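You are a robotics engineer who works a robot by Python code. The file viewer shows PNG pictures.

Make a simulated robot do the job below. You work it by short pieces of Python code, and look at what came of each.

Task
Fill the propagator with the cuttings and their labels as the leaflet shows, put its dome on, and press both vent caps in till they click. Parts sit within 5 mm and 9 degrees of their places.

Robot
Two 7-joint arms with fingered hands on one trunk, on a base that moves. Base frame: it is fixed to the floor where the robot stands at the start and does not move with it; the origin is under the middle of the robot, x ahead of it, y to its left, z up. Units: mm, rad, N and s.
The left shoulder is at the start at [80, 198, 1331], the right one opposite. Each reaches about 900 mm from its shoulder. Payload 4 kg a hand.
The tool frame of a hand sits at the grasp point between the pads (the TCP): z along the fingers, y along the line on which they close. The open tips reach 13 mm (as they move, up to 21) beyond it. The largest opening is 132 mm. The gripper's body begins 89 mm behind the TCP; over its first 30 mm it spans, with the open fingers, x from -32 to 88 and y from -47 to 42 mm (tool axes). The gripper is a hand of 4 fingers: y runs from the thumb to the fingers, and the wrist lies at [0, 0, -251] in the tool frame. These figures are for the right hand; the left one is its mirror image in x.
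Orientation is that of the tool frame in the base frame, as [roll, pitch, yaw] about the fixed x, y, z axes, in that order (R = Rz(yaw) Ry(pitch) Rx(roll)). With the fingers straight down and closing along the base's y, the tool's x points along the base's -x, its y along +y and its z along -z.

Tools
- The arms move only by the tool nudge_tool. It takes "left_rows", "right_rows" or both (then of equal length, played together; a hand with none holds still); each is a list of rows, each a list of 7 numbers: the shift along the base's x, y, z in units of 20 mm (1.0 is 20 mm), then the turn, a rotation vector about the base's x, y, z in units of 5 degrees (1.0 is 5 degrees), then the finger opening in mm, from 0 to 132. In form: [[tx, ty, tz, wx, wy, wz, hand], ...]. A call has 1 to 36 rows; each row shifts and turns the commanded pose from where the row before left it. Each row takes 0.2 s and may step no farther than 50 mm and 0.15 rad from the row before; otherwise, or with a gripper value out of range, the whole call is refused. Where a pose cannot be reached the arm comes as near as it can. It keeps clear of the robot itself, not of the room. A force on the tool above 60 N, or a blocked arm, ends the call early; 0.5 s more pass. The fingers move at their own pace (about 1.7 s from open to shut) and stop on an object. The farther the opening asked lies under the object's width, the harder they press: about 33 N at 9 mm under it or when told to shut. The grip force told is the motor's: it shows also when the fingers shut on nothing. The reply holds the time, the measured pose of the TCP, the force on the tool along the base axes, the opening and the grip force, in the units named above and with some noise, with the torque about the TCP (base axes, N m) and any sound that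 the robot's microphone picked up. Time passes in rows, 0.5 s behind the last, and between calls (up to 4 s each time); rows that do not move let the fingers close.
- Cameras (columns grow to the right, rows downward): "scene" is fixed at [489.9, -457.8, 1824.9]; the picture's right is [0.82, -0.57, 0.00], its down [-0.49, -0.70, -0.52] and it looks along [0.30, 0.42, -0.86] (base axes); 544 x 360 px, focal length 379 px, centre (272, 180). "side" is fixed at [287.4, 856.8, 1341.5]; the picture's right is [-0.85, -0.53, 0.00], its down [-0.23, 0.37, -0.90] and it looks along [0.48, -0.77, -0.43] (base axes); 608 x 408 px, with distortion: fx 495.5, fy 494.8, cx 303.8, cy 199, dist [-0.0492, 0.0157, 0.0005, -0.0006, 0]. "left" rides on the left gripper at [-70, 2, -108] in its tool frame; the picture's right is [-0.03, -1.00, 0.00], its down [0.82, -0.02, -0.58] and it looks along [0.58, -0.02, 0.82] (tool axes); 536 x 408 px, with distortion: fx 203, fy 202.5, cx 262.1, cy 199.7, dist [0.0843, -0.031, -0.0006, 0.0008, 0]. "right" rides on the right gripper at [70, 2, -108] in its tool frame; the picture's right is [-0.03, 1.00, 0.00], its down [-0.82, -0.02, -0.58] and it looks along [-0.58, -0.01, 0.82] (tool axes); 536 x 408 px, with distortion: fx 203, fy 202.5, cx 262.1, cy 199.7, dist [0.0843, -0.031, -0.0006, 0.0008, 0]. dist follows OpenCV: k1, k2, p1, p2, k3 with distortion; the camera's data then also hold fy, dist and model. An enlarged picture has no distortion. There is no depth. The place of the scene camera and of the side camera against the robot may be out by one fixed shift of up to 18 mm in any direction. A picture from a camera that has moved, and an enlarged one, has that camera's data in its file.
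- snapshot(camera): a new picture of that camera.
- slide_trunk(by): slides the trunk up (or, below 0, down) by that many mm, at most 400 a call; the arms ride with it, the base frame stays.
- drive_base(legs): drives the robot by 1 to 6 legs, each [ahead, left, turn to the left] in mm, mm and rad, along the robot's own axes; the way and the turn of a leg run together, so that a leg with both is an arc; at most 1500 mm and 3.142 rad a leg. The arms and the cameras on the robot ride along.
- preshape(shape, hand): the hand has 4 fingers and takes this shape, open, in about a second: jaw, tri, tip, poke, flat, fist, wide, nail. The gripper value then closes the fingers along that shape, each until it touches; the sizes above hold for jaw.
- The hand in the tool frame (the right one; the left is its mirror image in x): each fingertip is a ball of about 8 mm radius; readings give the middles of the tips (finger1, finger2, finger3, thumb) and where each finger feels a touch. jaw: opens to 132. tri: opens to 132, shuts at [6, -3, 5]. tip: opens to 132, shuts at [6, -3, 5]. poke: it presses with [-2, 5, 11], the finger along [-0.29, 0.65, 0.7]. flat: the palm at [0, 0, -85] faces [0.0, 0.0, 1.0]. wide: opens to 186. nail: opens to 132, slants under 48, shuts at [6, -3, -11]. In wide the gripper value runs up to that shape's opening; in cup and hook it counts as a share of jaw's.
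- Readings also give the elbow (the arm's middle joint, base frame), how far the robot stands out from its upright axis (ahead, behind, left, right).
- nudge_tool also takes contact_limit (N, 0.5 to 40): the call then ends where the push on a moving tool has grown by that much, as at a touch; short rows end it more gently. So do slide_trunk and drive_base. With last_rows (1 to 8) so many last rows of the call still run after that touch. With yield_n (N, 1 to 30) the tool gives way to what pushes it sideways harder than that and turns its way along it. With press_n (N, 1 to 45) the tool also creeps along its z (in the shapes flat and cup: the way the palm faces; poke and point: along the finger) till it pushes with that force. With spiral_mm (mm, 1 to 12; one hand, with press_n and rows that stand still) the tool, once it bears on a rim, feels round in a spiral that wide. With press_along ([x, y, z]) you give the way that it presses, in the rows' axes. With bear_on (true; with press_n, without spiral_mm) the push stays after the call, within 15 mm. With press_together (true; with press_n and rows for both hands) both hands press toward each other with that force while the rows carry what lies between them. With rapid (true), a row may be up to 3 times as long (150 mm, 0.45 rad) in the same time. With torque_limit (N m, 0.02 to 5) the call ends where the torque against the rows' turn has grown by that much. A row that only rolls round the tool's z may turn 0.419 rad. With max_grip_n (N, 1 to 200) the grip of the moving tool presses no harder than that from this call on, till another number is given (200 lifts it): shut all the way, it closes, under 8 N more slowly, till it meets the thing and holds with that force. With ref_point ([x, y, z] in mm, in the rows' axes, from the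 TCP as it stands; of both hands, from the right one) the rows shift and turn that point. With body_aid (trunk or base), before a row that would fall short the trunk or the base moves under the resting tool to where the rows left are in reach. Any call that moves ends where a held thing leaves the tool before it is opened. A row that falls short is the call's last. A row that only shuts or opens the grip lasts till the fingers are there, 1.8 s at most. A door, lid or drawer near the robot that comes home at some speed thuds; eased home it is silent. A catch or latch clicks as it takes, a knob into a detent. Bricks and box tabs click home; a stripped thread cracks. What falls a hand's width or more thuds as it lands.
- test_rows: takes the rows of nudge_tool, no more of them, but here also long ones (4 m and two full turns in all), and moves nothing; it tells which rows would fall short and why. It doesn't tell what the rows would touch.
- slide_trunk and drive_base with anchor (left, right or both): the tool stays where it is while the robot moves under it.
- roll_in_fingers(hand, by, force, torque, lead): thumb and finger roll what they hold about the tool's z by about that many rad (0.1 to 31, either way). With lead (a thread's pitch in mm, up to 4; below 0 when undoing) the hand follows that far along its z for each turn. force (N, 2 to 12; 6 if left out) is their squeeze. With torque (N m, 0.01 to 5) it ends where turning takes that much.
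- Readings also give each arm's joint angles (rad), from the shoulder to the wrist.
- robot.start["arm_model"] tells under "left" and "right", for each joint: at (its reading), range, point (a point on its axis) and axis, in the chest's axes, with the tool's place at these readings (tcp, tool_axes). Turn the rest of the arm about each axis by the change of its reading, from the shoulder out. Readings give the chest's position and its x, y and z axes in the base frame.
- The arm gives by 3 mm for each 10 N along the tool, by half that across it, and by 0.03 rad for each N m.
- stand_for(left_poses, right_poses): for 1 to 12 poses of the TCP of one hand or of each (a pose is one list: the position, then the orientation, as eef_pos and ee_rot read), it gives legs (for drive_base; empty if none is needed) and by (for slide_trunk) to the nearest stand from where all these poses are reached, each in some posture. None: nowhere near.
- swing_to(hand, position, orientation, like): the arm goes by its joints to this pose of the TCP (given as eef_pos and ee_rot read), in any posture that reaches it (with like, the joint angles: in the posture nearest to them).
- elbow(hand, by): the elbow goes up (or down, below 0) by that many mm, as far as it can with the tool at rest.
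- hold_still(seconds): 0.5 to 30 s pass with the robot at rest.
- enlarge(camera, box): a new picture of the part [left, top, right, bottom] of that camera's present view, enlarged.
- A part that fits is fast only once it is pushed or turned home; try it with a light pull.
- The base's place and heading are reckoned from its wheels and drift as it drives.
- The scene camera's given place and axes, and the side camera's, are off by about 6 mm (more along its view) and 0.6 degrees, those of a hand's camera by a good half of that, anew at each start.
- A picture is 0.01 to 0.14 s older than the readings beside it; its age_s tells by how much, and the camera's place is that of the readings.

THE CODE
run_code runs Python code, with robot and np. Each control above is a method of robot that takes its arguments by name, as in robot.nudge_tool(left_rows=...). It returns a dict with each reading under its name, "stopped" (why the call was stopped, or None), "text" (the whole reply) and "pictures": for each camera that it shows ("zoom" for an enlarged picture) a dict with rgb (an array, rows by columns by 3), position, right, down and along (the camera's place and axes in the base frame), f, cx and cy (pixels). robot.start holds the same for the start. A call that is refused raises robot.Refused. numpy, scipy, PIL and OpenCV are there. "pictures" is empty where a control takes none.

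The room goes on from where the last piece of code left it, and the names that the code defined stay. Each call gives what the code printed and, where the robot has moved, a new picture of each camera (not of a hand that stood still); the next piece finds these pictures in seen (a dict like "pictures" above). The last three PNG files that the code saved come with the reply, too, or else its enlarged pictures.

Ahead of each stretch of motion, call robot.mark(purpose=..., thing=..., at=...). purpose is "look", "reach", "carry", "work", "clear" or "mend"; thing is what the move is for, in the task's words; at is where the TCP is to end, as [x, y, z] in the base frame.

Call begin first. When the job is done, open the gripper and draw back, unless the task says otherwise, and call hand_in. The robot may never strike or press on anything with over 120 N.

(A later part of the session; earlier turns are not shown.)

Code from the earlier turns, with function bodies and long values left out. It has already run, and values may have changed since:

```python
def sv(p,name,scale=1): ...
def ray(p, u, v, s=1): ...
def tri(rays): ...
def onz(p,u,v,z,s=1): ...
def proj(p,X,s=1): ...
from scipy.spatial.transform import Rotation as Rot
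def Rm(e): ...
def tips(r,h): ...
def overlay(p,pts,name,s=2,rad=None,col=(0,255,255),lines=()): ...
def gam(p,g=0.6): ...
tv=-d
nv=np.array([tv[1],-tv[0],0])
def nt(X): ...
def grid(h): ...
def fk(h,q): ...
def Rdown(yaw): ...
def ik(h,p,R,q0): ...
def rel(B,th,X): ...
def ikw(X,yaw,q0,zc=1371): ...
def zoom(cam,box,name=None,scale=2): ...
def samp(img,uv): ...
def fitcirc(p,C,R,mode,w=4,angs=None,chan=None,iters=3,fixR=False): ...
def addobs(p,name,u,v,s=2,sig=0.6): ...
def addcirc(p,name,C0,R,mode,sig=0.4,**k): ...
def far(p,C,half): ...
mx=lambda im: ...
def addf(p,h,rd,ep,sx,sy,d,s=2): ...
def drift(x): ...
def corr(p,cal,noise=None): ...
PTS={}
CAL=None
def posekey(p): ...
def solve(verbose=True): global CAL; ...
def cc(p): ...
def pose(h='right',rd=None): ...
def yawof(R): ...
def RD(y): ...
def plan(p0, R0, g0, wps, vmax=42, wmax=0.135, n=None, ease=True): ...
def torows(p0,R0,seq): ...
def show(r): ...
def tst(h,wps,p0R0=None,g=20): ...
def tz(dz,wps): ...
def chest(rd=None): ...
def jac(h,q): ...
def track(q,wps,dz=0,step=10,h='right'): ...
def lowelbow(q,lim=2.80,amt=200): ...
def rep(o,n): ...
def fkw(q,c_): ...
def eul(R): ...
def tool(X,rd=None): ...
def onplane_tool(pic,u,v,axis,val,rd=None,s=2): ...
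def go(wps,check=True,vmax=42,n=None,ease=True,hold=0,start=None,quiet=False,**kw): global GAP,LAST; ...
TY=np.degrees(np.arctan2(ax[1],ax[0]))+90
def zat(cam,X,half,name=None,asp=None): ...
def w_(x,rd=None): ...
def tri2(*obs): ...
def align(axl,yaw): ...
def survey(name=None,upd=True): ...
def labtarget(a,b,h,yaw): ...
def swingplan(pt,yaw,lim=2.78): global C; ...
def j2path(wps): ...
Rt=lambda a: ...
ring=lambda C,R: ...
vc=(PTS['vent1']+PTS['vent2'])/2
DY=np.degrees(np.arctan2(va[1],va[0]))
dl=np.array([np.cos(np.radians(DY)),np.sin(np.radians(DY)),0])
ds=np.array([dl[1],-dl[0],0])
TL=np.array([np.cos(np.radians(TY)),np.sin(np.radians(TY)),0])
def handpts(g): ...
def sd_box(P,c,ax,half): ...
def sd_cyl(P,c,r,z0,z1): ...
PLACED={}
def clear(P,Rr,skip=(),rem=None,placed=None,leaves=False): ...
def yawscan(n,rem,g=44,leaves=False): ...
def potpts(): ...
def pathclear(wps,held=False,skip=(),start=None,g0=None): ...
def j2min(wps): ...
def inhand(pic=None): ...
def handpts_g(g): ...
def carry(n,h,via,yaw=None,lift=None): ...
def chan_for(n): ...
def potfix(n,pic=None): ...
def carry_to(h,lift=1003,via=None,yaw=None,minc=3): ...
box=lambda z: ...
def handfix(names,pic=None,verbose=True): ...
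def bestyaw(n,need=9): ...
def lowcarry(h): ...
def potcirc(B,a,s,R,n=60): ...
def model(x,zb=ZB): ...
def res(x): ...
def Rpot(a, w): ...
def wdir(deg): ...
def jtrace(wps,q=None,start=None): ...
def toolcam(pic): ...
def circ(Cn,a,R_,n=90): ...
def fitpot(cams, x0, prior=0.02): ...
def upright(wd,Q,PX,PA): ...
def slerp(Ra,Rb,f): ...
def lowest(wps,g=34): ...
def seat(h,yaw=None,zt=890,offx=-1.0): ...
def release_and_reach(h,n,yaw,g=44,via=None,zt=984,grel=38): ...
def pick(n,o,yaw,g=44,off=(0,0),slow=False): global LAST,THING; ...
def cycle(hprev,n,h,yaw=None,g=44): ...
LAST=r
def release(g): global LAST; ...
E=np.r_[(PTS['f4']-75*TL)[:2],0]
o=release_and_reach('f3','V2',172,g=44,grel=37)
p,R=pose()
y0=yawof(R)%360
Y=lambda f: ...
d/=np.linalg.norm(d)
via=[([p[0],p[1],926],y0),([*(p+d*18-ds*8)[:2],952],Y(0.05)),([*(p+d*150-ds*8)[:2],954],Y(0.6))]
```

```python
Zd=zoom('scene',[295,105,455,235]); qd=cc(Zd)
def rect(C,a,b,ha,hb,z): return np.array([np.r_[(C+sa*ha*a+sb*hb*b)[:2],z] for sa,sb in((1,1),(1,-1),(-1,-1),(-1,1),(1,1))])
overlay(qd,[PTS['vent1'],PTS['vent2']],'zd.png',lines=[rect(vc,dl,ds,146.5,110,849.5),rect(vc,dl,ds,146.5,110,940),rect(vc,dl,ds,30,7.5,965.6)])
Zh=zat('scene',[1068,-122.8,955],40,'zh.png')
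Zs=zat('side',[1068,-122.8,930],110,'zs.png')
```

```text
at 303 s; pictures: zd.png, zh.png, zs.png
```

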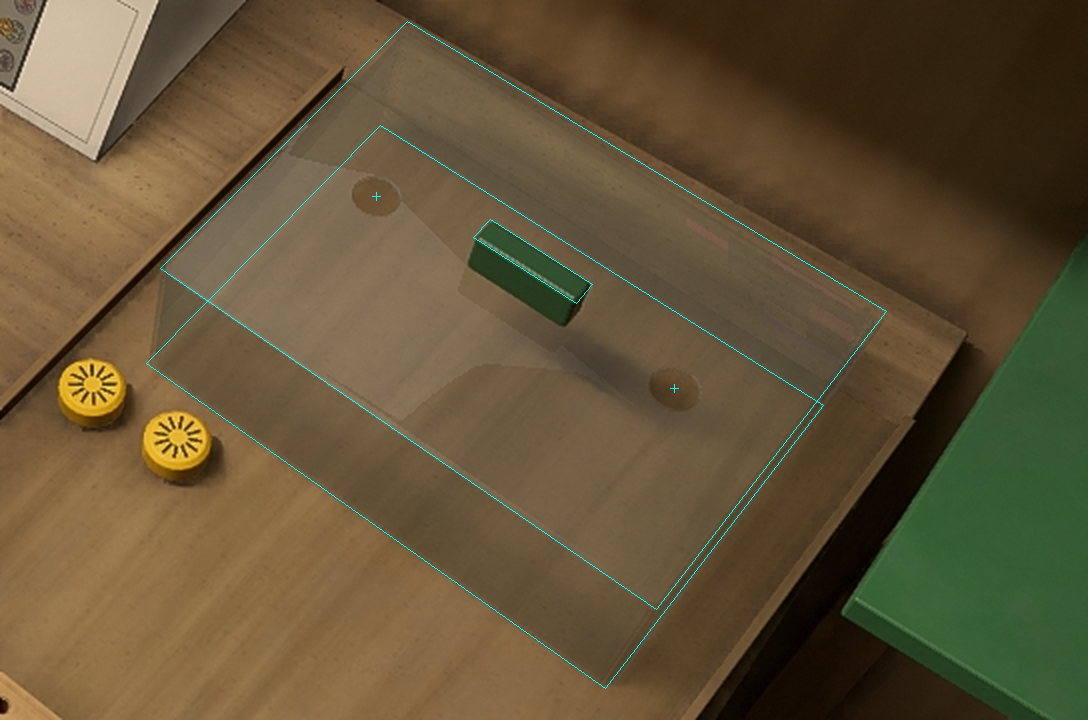

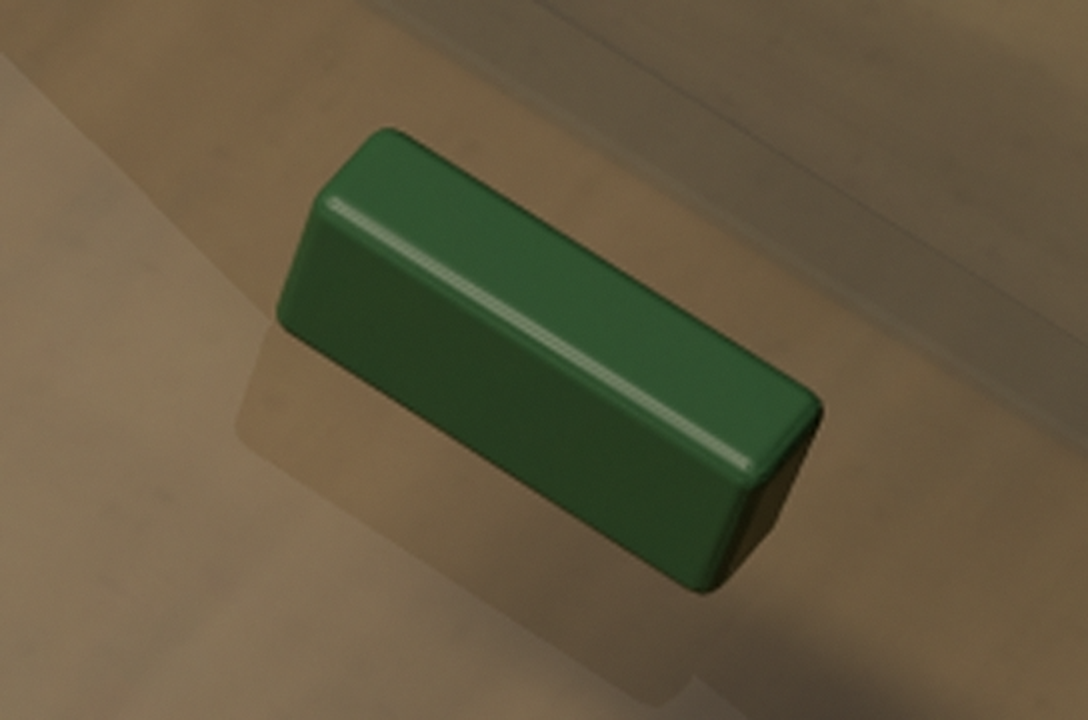

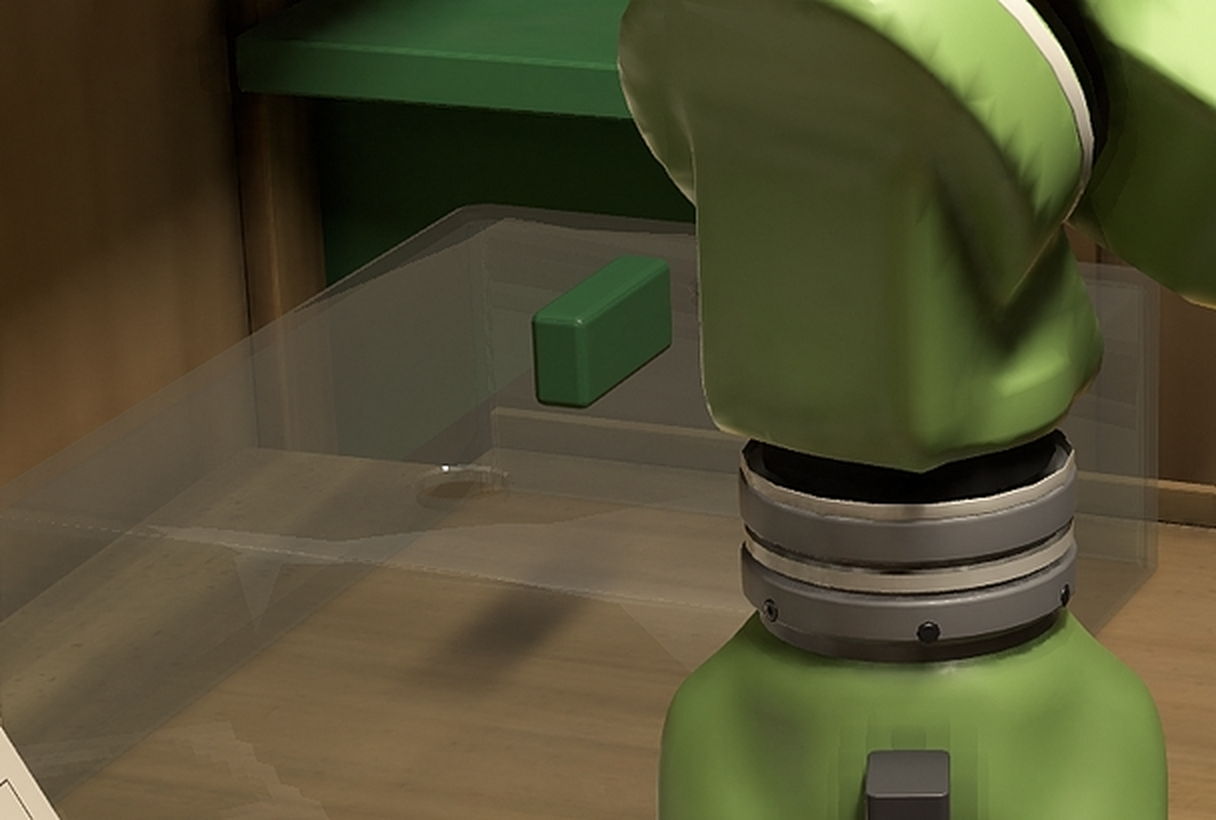

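```python
p,R=pose(); HC=np.array([1068.0,-122.7,0])
Zw_=zat('side',p+[0,0,260],90); qw=cc(Zw_)
overlay(qw,[p+[0,0,251],p+[0,0,305]],'zw.png',lines=[circ(p+[0,0,251],qw['along'],54)])
for z in (957,975,985):
    for tilt in (0,3,5):
        Rg=Rot.from_rotvec(dl*np.radians(tilt)).as_matrix()@RD(DY)
        wp=[(p+[0,0,80],TY,38),(np.r_[HC[:2]-ds[:2]*100,985],DY,40),(np.r_[HC[:2],z],Rg,40)]
        o,t=jtrace(wp); print(z,tilt,t.split('\n')[0][:150],o[-1][1:], 'wrist n',nt(np.r_[HC[:2],z]-251*Rg[:,2])[0,0].round(0))
S=robot.snapshot(camera='scene')['pictures']['scene']; S['cam']='scene'; Sd=robot.snapshot(camera='side')['pictures']['side']; Sd['cam']='side'
o0=np.linalg.solve(np.array([nv[:2],tv[:2]]),-nt([0,0,0])[0,:2]); W=lambda n,t,z: np.r_[o0+n*nv[:2]+t*tv[:2],z]
L=np.array([W(343,t,1300) for t in np.linspace(-900,620,40)])
overlay(cc(S),[],'s.png',lines=[L]); overlay(cc(Sd),[],'sd.png',lines=[L[:36]])
```

```text
957 0 every row is in reach ([0.74, 0.79, 0.22, 0.53, 2.54, 1.87, -0.95], 0.0, [761.0, -93.0, 1251.0]) wrist n 378.0
957 3 every row is in reach ([0.73, 0.93, 0.12, 0.43, 2.54, 1.84, -0.92], 0.1, [776.0, -92.0, 1270.0]) wrist n 391.0
957 5 every row is in reach ([0.73, 1.07, -0.02, 0.35, 2.56, 1.78, -0.89], 0.4, [788.0, -92.0, 1287.0]) wrist n 400.0
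975 0 every row is in reach ([0.74, 0.76, 0.28, 0.56, 2.51, 1.95, -0.99], 0.0, [759.0, -93.0, 1252.0]) wrist n 378.0
975 3 every row is in reach ([0.73, 0.88, 0.19, 0.47, 2.5, 1.94, -0.97], 0.0, [773.0, -92.0, 1270.0]) wrist n 391.0
975 5 every row is in reach ([0.73, 0.98, 0.1, 0.4, 2.5, 1.9, -0.95], 0.1, [784.0, -91.0, 1284.0]) wrist n 400.0
985 0 every row is in reach ([0.74, 0.75, 0.31, 0.57, 2.48, 1.99, -1.01], 0.0, [759.0, -93.0, 1254.0]) wrist n 378.0
985 3 every row is in reach ([0.73, 0.86, 0.23, 0.48, 2.47, 1.98, -0.99], 0.0, [772.0, -92.0, 1270.0]) wrist n 391.0
985 5 every row is in reach ([0.73, 0.95, 0.15, 0.42, 2.47, 1.96, -0.97], 0.1, [782.0, -91.0, 1284.0]) wrist n 400.0
at 303 s; pictures: scene, side, zw.png, s.png, sd.png
```

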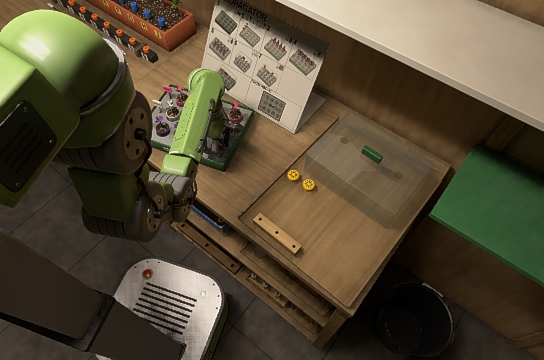

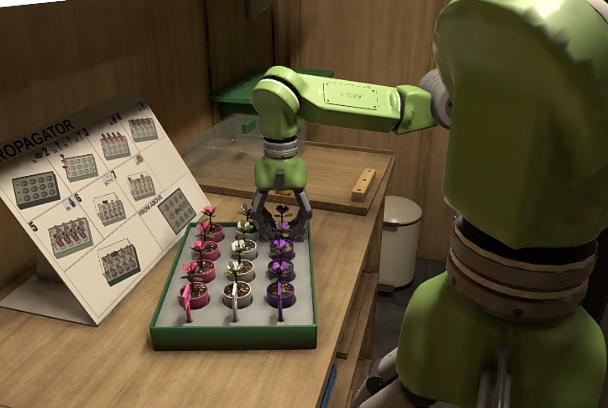

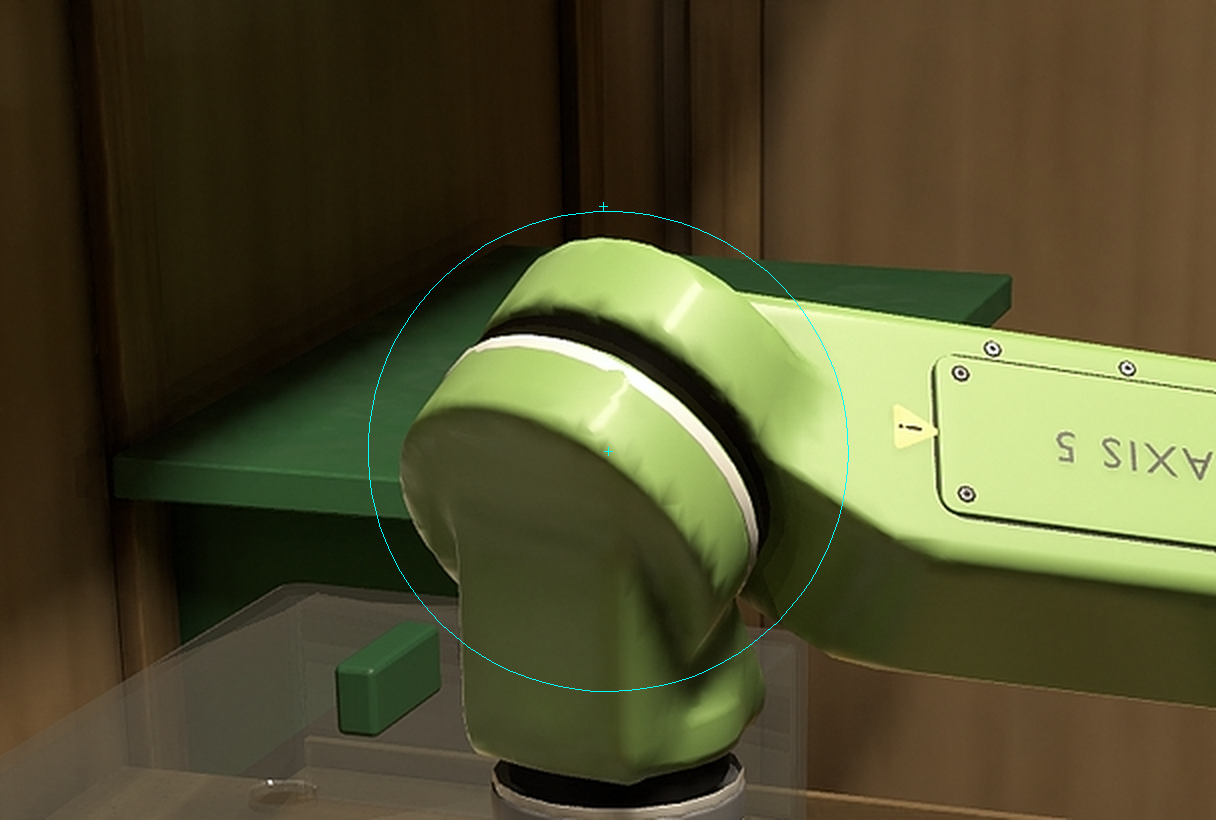

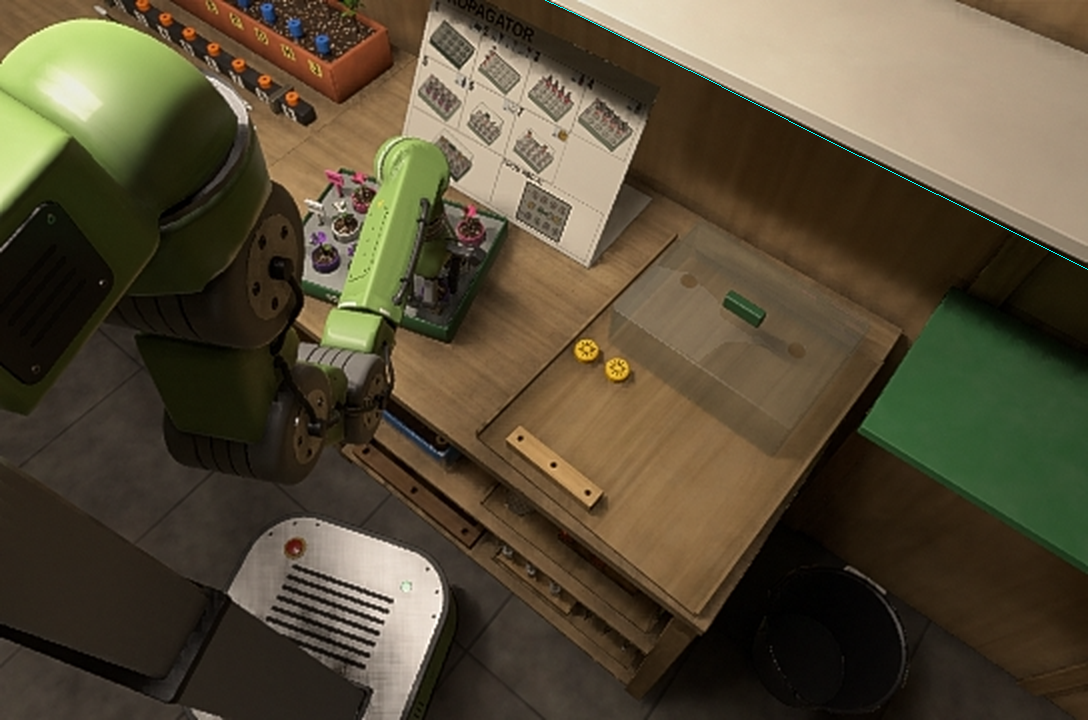

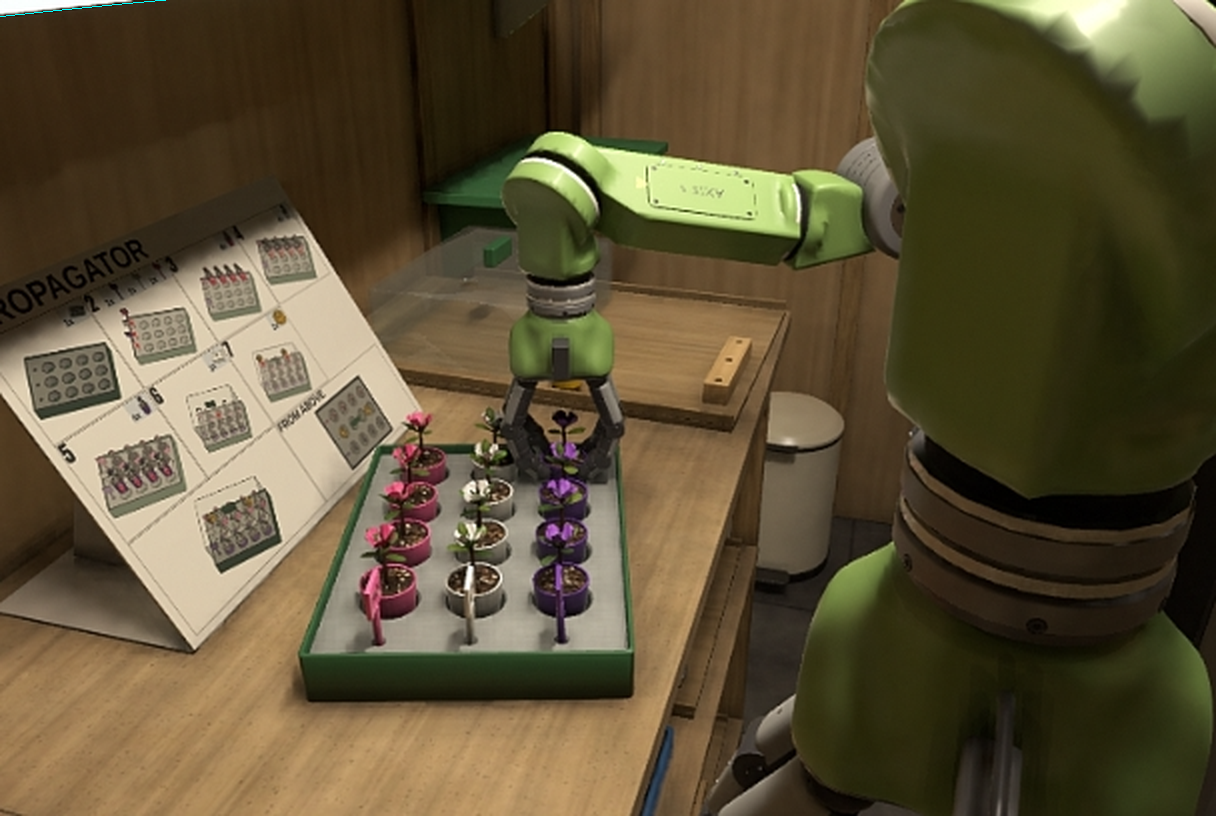

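```python
p,R=pose(); PLACED['f4']=True; d=np.r_[(HC-p)[:2],0]; d/=np.linalg.norm(d)
wp=[(p+[0,0,50],TY,37),([*(p+d*30)[:2],972],TY-1,38),([*(p+d*220)[:2],984],(TY+DY)/2,40),([*(HC-d*40)[:2],983],DY,40),([HC[0],HC[1],981],DY,40)]
a=pathclear(wp,skip=('f4','rim'),g0=37); b=j2min(wp); print(a,b)
assert a[0][0]>-1.5 and 'every' in b[2]
robot.mark(purpose='clear',thing='purple cutting',at=(p+[0,0,70]).tolist())
release(37)
robot.mark(purpose='reach',thing='dome',at=[HC[0],HC[1],958])
r=go(wp); assert not r['stopped']
Zh=zoom('right',[190,110,340,260]); qh=corr(Zh,CAL)
overlay(qh,[],'zh.png',lines=[rect(HC,dl,ds,30,7.5,965.6),rect(HC,dl,ds,30,7.5,940)])
Zt=zoom('scene',[140,75,275,175],'zt.png',2); Zs=zat('side',np.r_[PTS['m2'][:2],895],130,'zs.png')
```

```text
((0.3, 'm4', [750.0, 192.0, 898.0]), 9) (-0.29, 1.14, 'every row is in reach')
stop None t 303.8 pos [750.2 192.3 890.1] yaw 123.9 tilt [-0.03 -0.02] F [-1.1, -0.5, -0.2] T [-0.01, -0.01, 0.03] gap 38.9 0.1
    right_mean force: [0.01, -0.26, 0.41]
    right_fingertips: [[18.0, 27.3, 4.5], [-17.9, 27.1, 5.1], [-18.5, -26.9, 4.9], [18.8, -25.8, 5.4]]
    right_joint angles: [-0.131, -0.227, 0.625, 1.351, 2.384, 2.173, -0.581]
    right joints allow a turn about the tool's z of: [3.665, -2.443]
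    stops so far: 1
stop None t 307.7 pos [1068.1 -124.   978.4] yaw 104.3 tilt [-0.02 -0.06] F [-0.1, -0.7, -0.1] T [0.01, 0.01, -0.01] gap 41.4 0.0
    right_fingertips: [[17.6, 28.5, 4.8], [-18.1, 28.2, 4.1], [-17.9, -27.7, 5.6], [18.4, -28.6, 4.8]]
    right_joint angles: [0.74, 0.74, 0.307, 0.578, 2.485, 1.988, -1.004]
    right joints allow a turn about the tool's z of: [4.014, -2.094]
    stops so far: 1
   err [ 0.1 -1.3 -2.6] 14 rows
at 308 s; pictures: scene, right, side, zh.png, zt.png, zs.png
```

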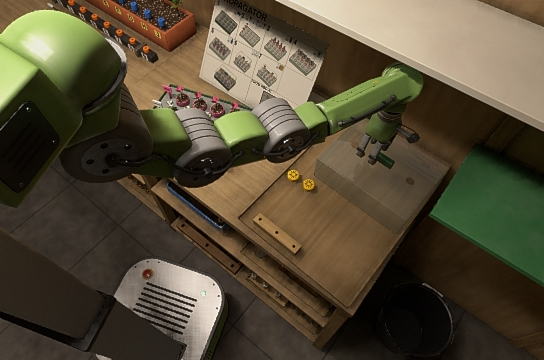

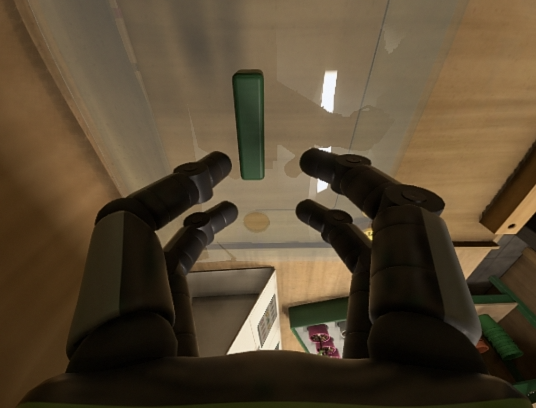

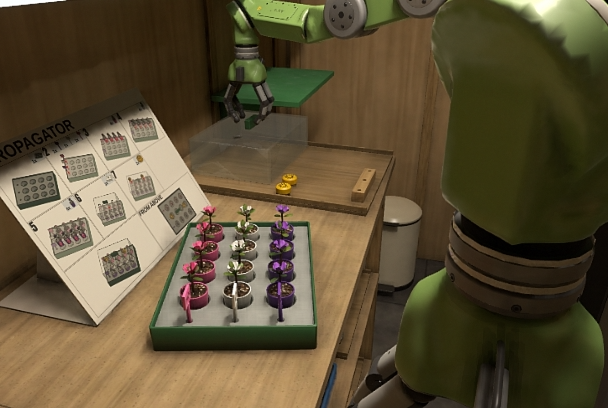

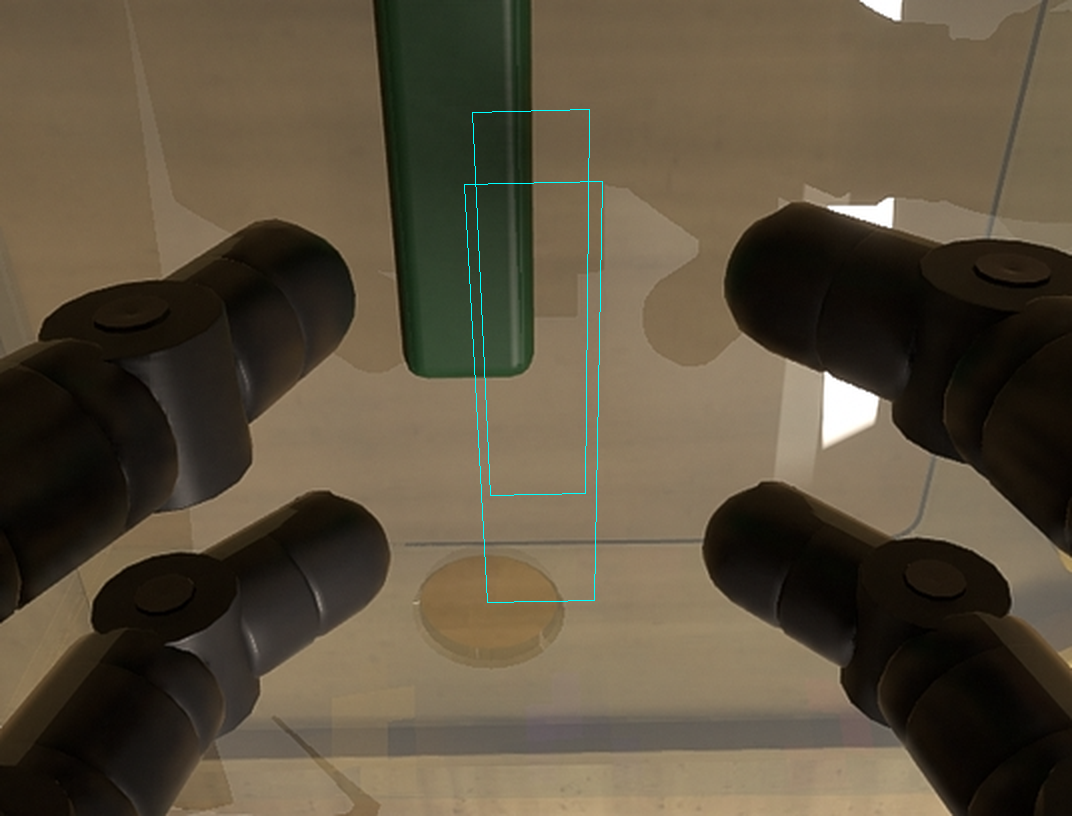

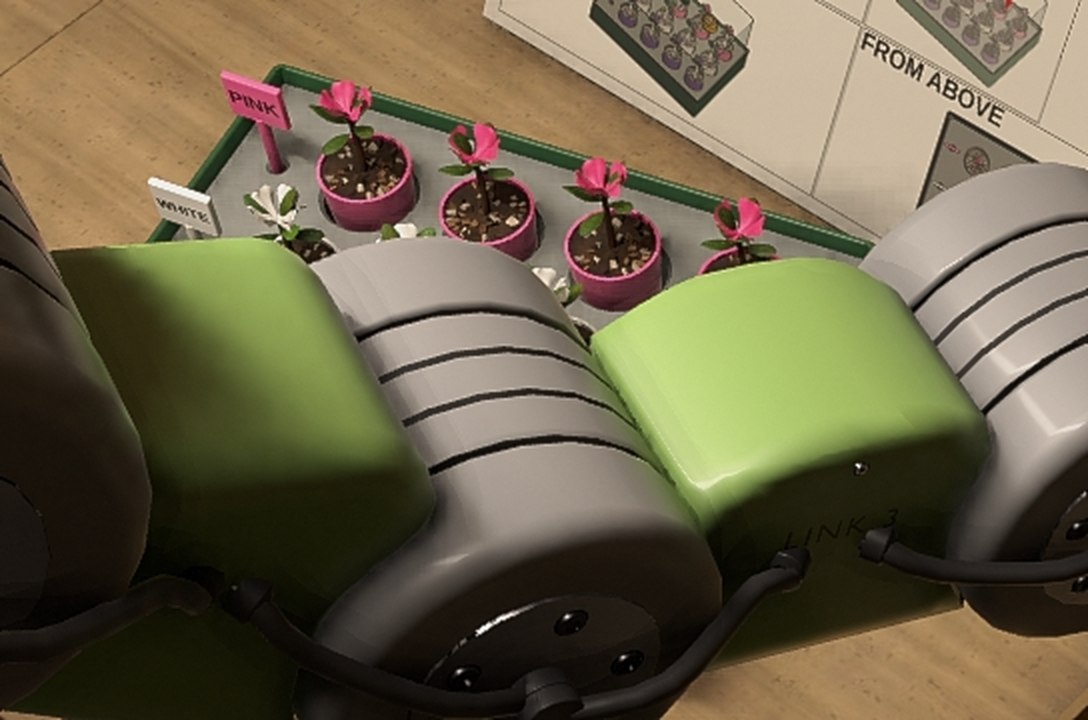

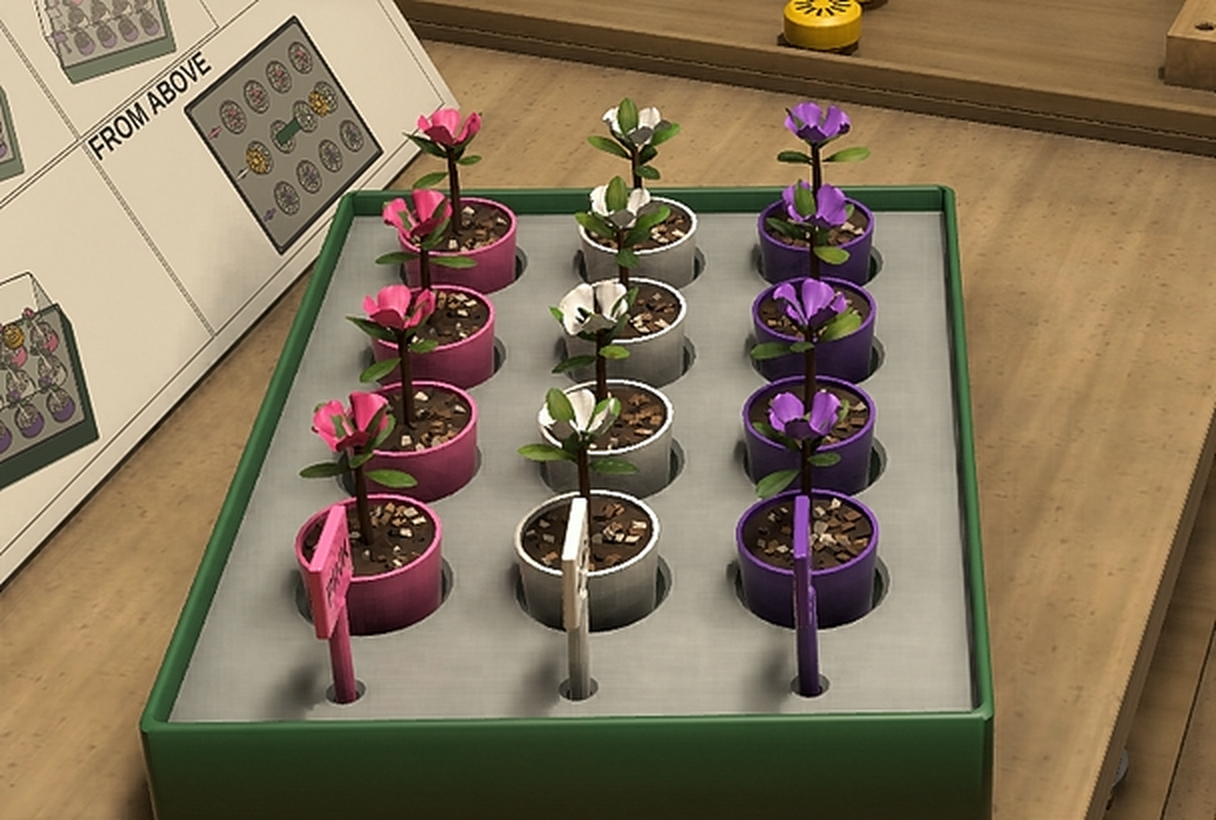

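```python
Zh=zoom('right',[170,50,340,250],'zh.png'); qh=corr(Zh,CAL)
Zd=zoom('scene',[295,105,465,245],'zd.png'); qd=cc(Zd)
Zs=zat('side',[1075,-140,940],130,'zs.png')
print(LAST['text'])
```

```text
time_s: 307.7
left_eef_pos: [305.6, 642.8, 1061.4]
left_ee_rot: [3.138, 0.0, -1.436]
left_contact_force: [0.4, -0.2, 0.3]
left_ft_torque: [-0.01, 0.01, -0.01]
left_finger_gap: 132.1
left_grip_force: 0.1
left_shape: jaw
left_fingertips: [[-18.1, 74.6, 5.1], [18.4, 74.2, 4.5], [18.5, -73.9, 5.1], [-18.1, -73.7, 4.7]]
left_joint angles: [0.798, -0.393, 1.466, 0.906, 2.068, 2.611, -2.375]
left_elbow: [263.1, 351.2, 1223.8]
right_eef_pos: [1068.1, -124.0, 978.4]
right_ee_rot: [3.141, -0.001, -1.321]
right_contact_force: [-0.1, -0.7, -0.1]
right_ft_torque: [0.01, 0.01, -0.01]
right_finger_gap: 41.4
right_grip_force: 0.0
right_shape: tip
right_fingertips: [[17.6, 28.5, 4.8], [-18.1, 28.2, 4.1], [-17.9, -27.7, 5.6], [18.4, -28.6, 4.8]]
right_joint angles: [0.74, 0.74, 0.307, 0.578, 2.485, 1.988, -1.004]
right_elbow: [761.8, -95.4, 1248.5]
right joints allow a turn about the tool's z of: [4.014, -2.094]
trunk travel left (down, up): [-836.0, 4.0]
robot x, y, heading: [305.0, 45.2, 0.635]
stands out: [583.0, 275.0, 568.0, 683.0]
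chest position: [305.3, 45.3, 1427.1]
chest axes: [[0.8029, 0.5961, -0.0021], [-0.5961, 0.8029, 0.0008], [0.0022, 0.0007, 1.0]]
stops so far: 1
at 308 s; pictures: zh.png, zd.png, zs.png
```

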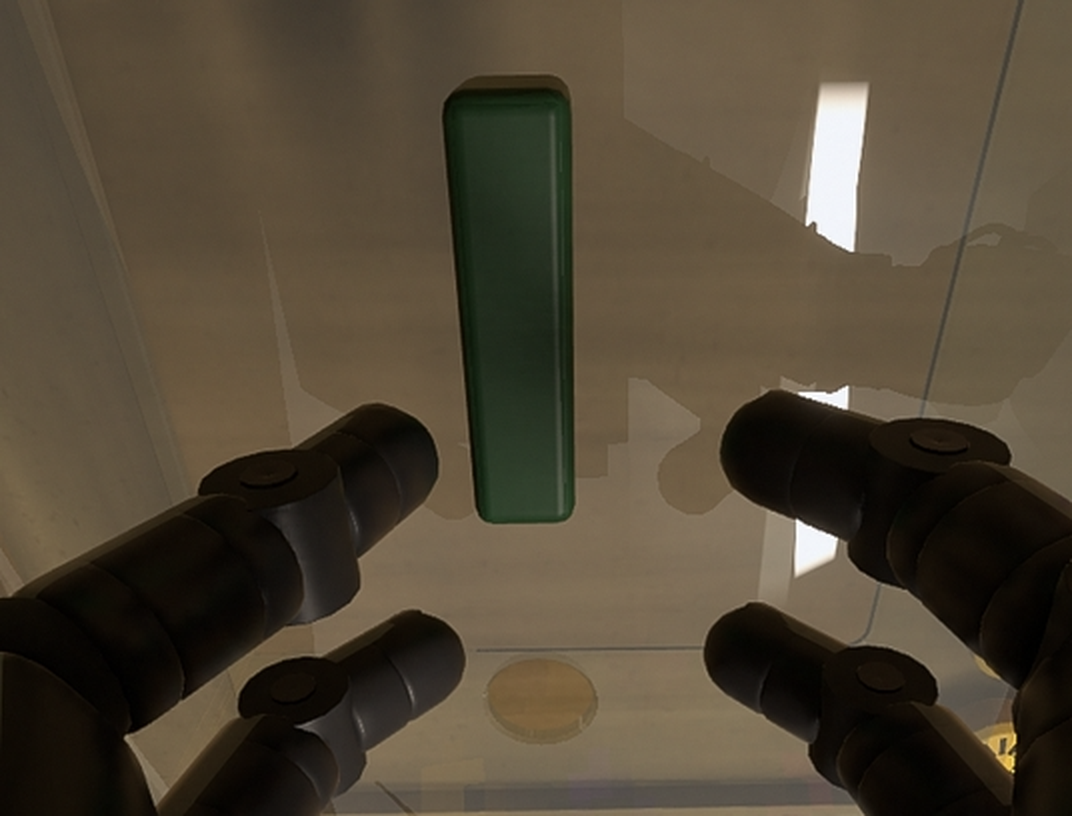

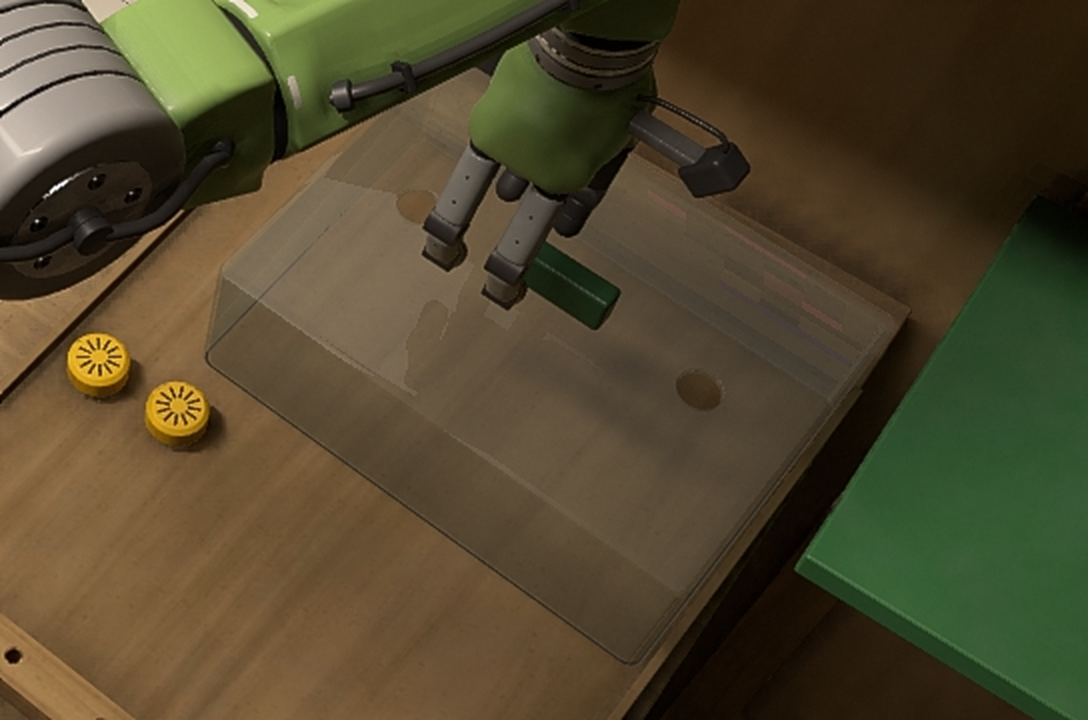

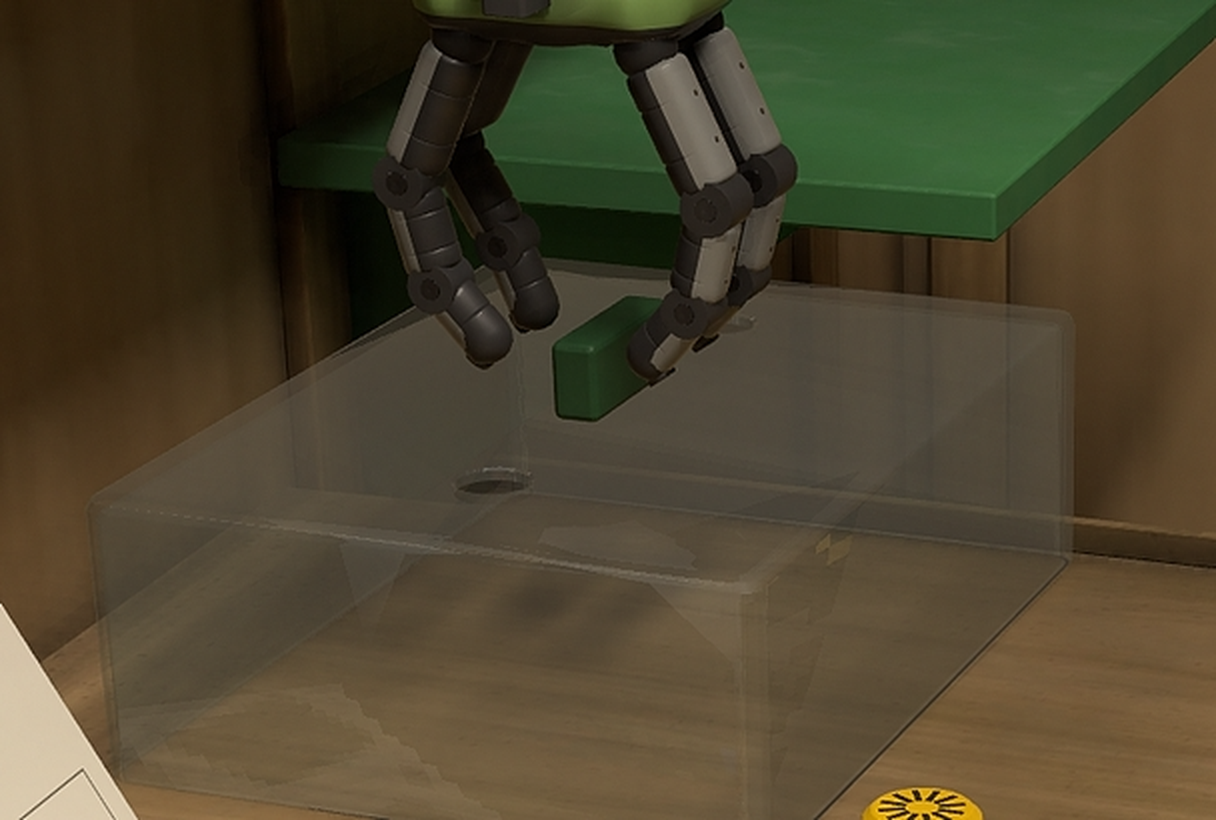

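```python
qs=cc(Zs)
v1=[onz(qh,541,696,940.3,2),onz(qs,493,480,940.3,2)]; v2=[onz(qd,699,389,940.3,2)]
print('vent1',v1,tri([ray(qh,541,696,2),ray(qs,493,480,2)])); print('vent2',v2)
hc=[onz(qh,u,v,964.5,2) for u,v in((444,110),(572,110),(477,510),(576,510),(508,89),(526,523))]; print(np.array(hc))
a_=(hc[0]+hc[1])/2; b_=(hc[2]+hc[3])/2; print('dir',np.degrees(np.arctan2(*(b_-a_)[1::-1])),'centre',(hc[4]+hc[5])/2,'len',np.linalg.norm(hc[5]-hc[4]),'w',np.linalg.norm(hc[0]-hc[1]))
e=[onz(qd,u,v,849.5,2) for u,v in((216,368),(622,661))]; print(e,np.degrees(np.arctan2(*(e[0]-e[1])[1::-1])))
e2=[onz(qh,u,v,849.5,2) for u,v in((1021,0),(880,590),(478,651),(700,649))]; print(e2,np.degrees(np.arctan2(*(e2[1]-e2[0])[1::-1])))
HC2=(hc[4]+hc[5])/2; HC2[2]=0
overlay(qd,[],'zd.png',lines=[rect(HC2,dl,ds,146.5,110,849.5),rect(HC2,dl,ds,146.5,110,940),rect(HC2,dl,ds,30,7.5,965.6)])
overlay(qs,[],'zs.png',lines=[rect(HC2,dl,ds,146.5,110,849.5),rect(HC2,dl,ds,146.5,110,940),rect(HC2,dl,ds,30,7.5,965.6)])
print(nt(HC2),nt(HC),nt([1049,-347,0]),nt(rect(HC2,dl,ds,146.5,110,940)))
```

```text
vent1 [array([1063.55,  -69.69,  940.3 ]), array([1062.32,  -66.22,  940.3 ])] (array([1063.69,  -68.46,  939.28]), [0.4, 0.4])
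vent2 [array([1103.33, -240.09,  940.3 ])]
[[1098.16 -180.1   964.5 ]
 [1083.03 -183.51  964.5 ]
 [1085.34 -126.64  964.5 ]
 [1070.02 -130.07  964.5 ]
 [1090.99 -183.95  964.5 ]
 [1077.3  -126.02  964.5 ]]
dir 103.5841112232596 centre [1084.15 -154.99  964.5 ] len 59.525197608167204 w 15.505784373484977
[array([944.74, -46.35, 849.5 ]), array([1009.09, -315.23,  849.5 ])] 103.45875554601177
[array([ 986.23, -216.9 ,  849.5 ]), array([948.36, -61.47, 849.5 ]), array([1074.72,   -6.73,  849.5 ]), array([999.14, -24.54, 849.5 ])] 103.69389001321642
[[ 384.33 -448.87    0.  ]] [[ 377.75 -413.38    0.  ]] [[ 297.43 -623.67    0.  ]] [[ 499.16 -306.12  940.  ]
 [ 279.28 -298.78  940.  ]
 [ 269.5  -591.62  940.  ]
 [ 489.38 -598.96  940.  ]
 [ 499.16 -306.12  940.  ]]
at 308 s; pictures: zd.png, zs.png
```

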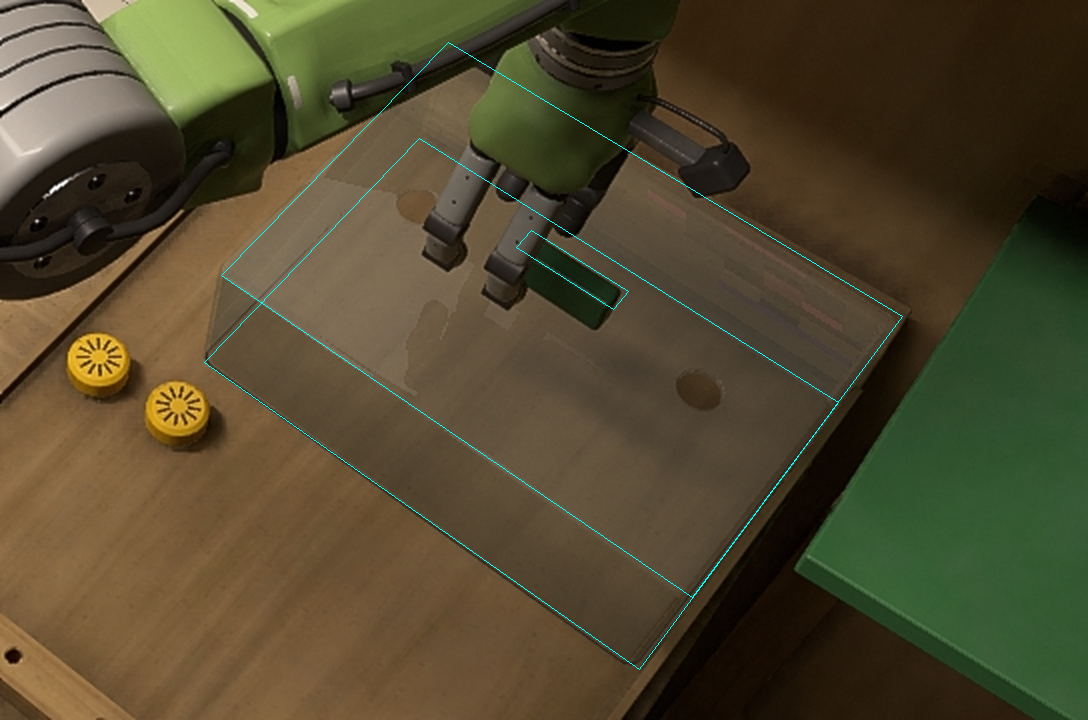

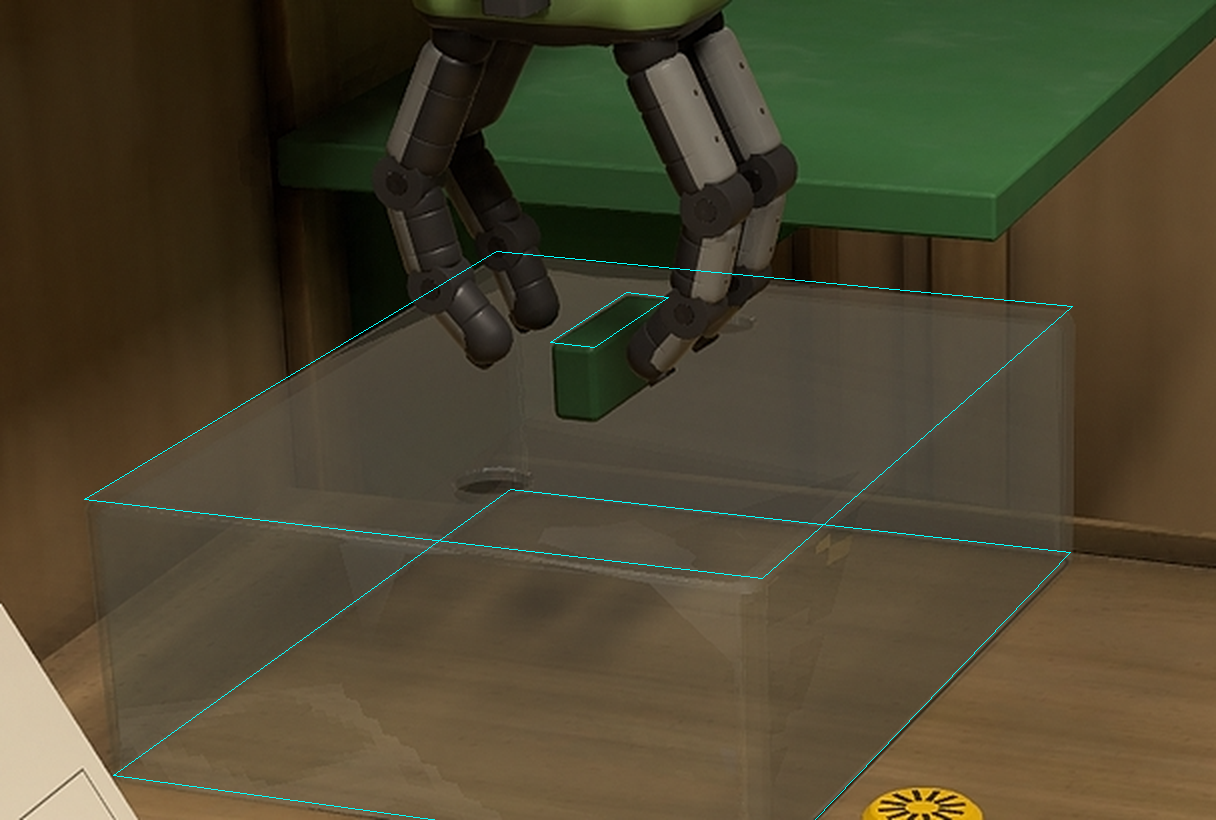

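```python
HC=np.array([1083.9,-154.4,0]); DY=103.6; dl=wdir(DY); ds=wdir(DY-90); vc=np.r_[HC[:2],940]
p,R=pose()
robot.mark(purpose='reach',thing='dome',at=[HC[0],HC[1],958])
r=go([(np.r_[(HC+dl*12)[:2],974],DY,40),(np.r_[HC[:2],958.5],DY,38)],vmax=14)
assert not r['stopped'] and 'right_touch' not in r['text']
Zh=zoom('right',[190,90,340,270],'zh.png'); t=toolcam(Zh); overlay(t,[],'zh.png',lines=[rect(np.zeros(3),np.array([1,0,0.]),np.array([0,1,0.]),30,7.5,pose()[0][2]-964.5)])
```

```text
stop None t 309.8 pos [1082.7 -153.8  960. ] yaw 103.3 tilt [-0.02  0.23] F [0.3, -0.1, -0.1] T [-0.03, -0.01, -0.03] gap 36.8 0.1
    right_fingertips: [[17.7, 27.5, 5.1], [-18.2, 27.3, 6.4], [-18.6, -27.0, 6.1], [17.8, -27.8, 5.5]]
    right_joint angles: [0.787, 0.974, 0.07, 0.428, 2.597, 1.77, -0.932]
    right joints allow a turn about the tool's z of: [3.84, -2.094]
    stops so far: 1
   err [-1.2  0.6  1.5] 5 rows
at 310 s; pictures: scene, right, side, zh.png
```

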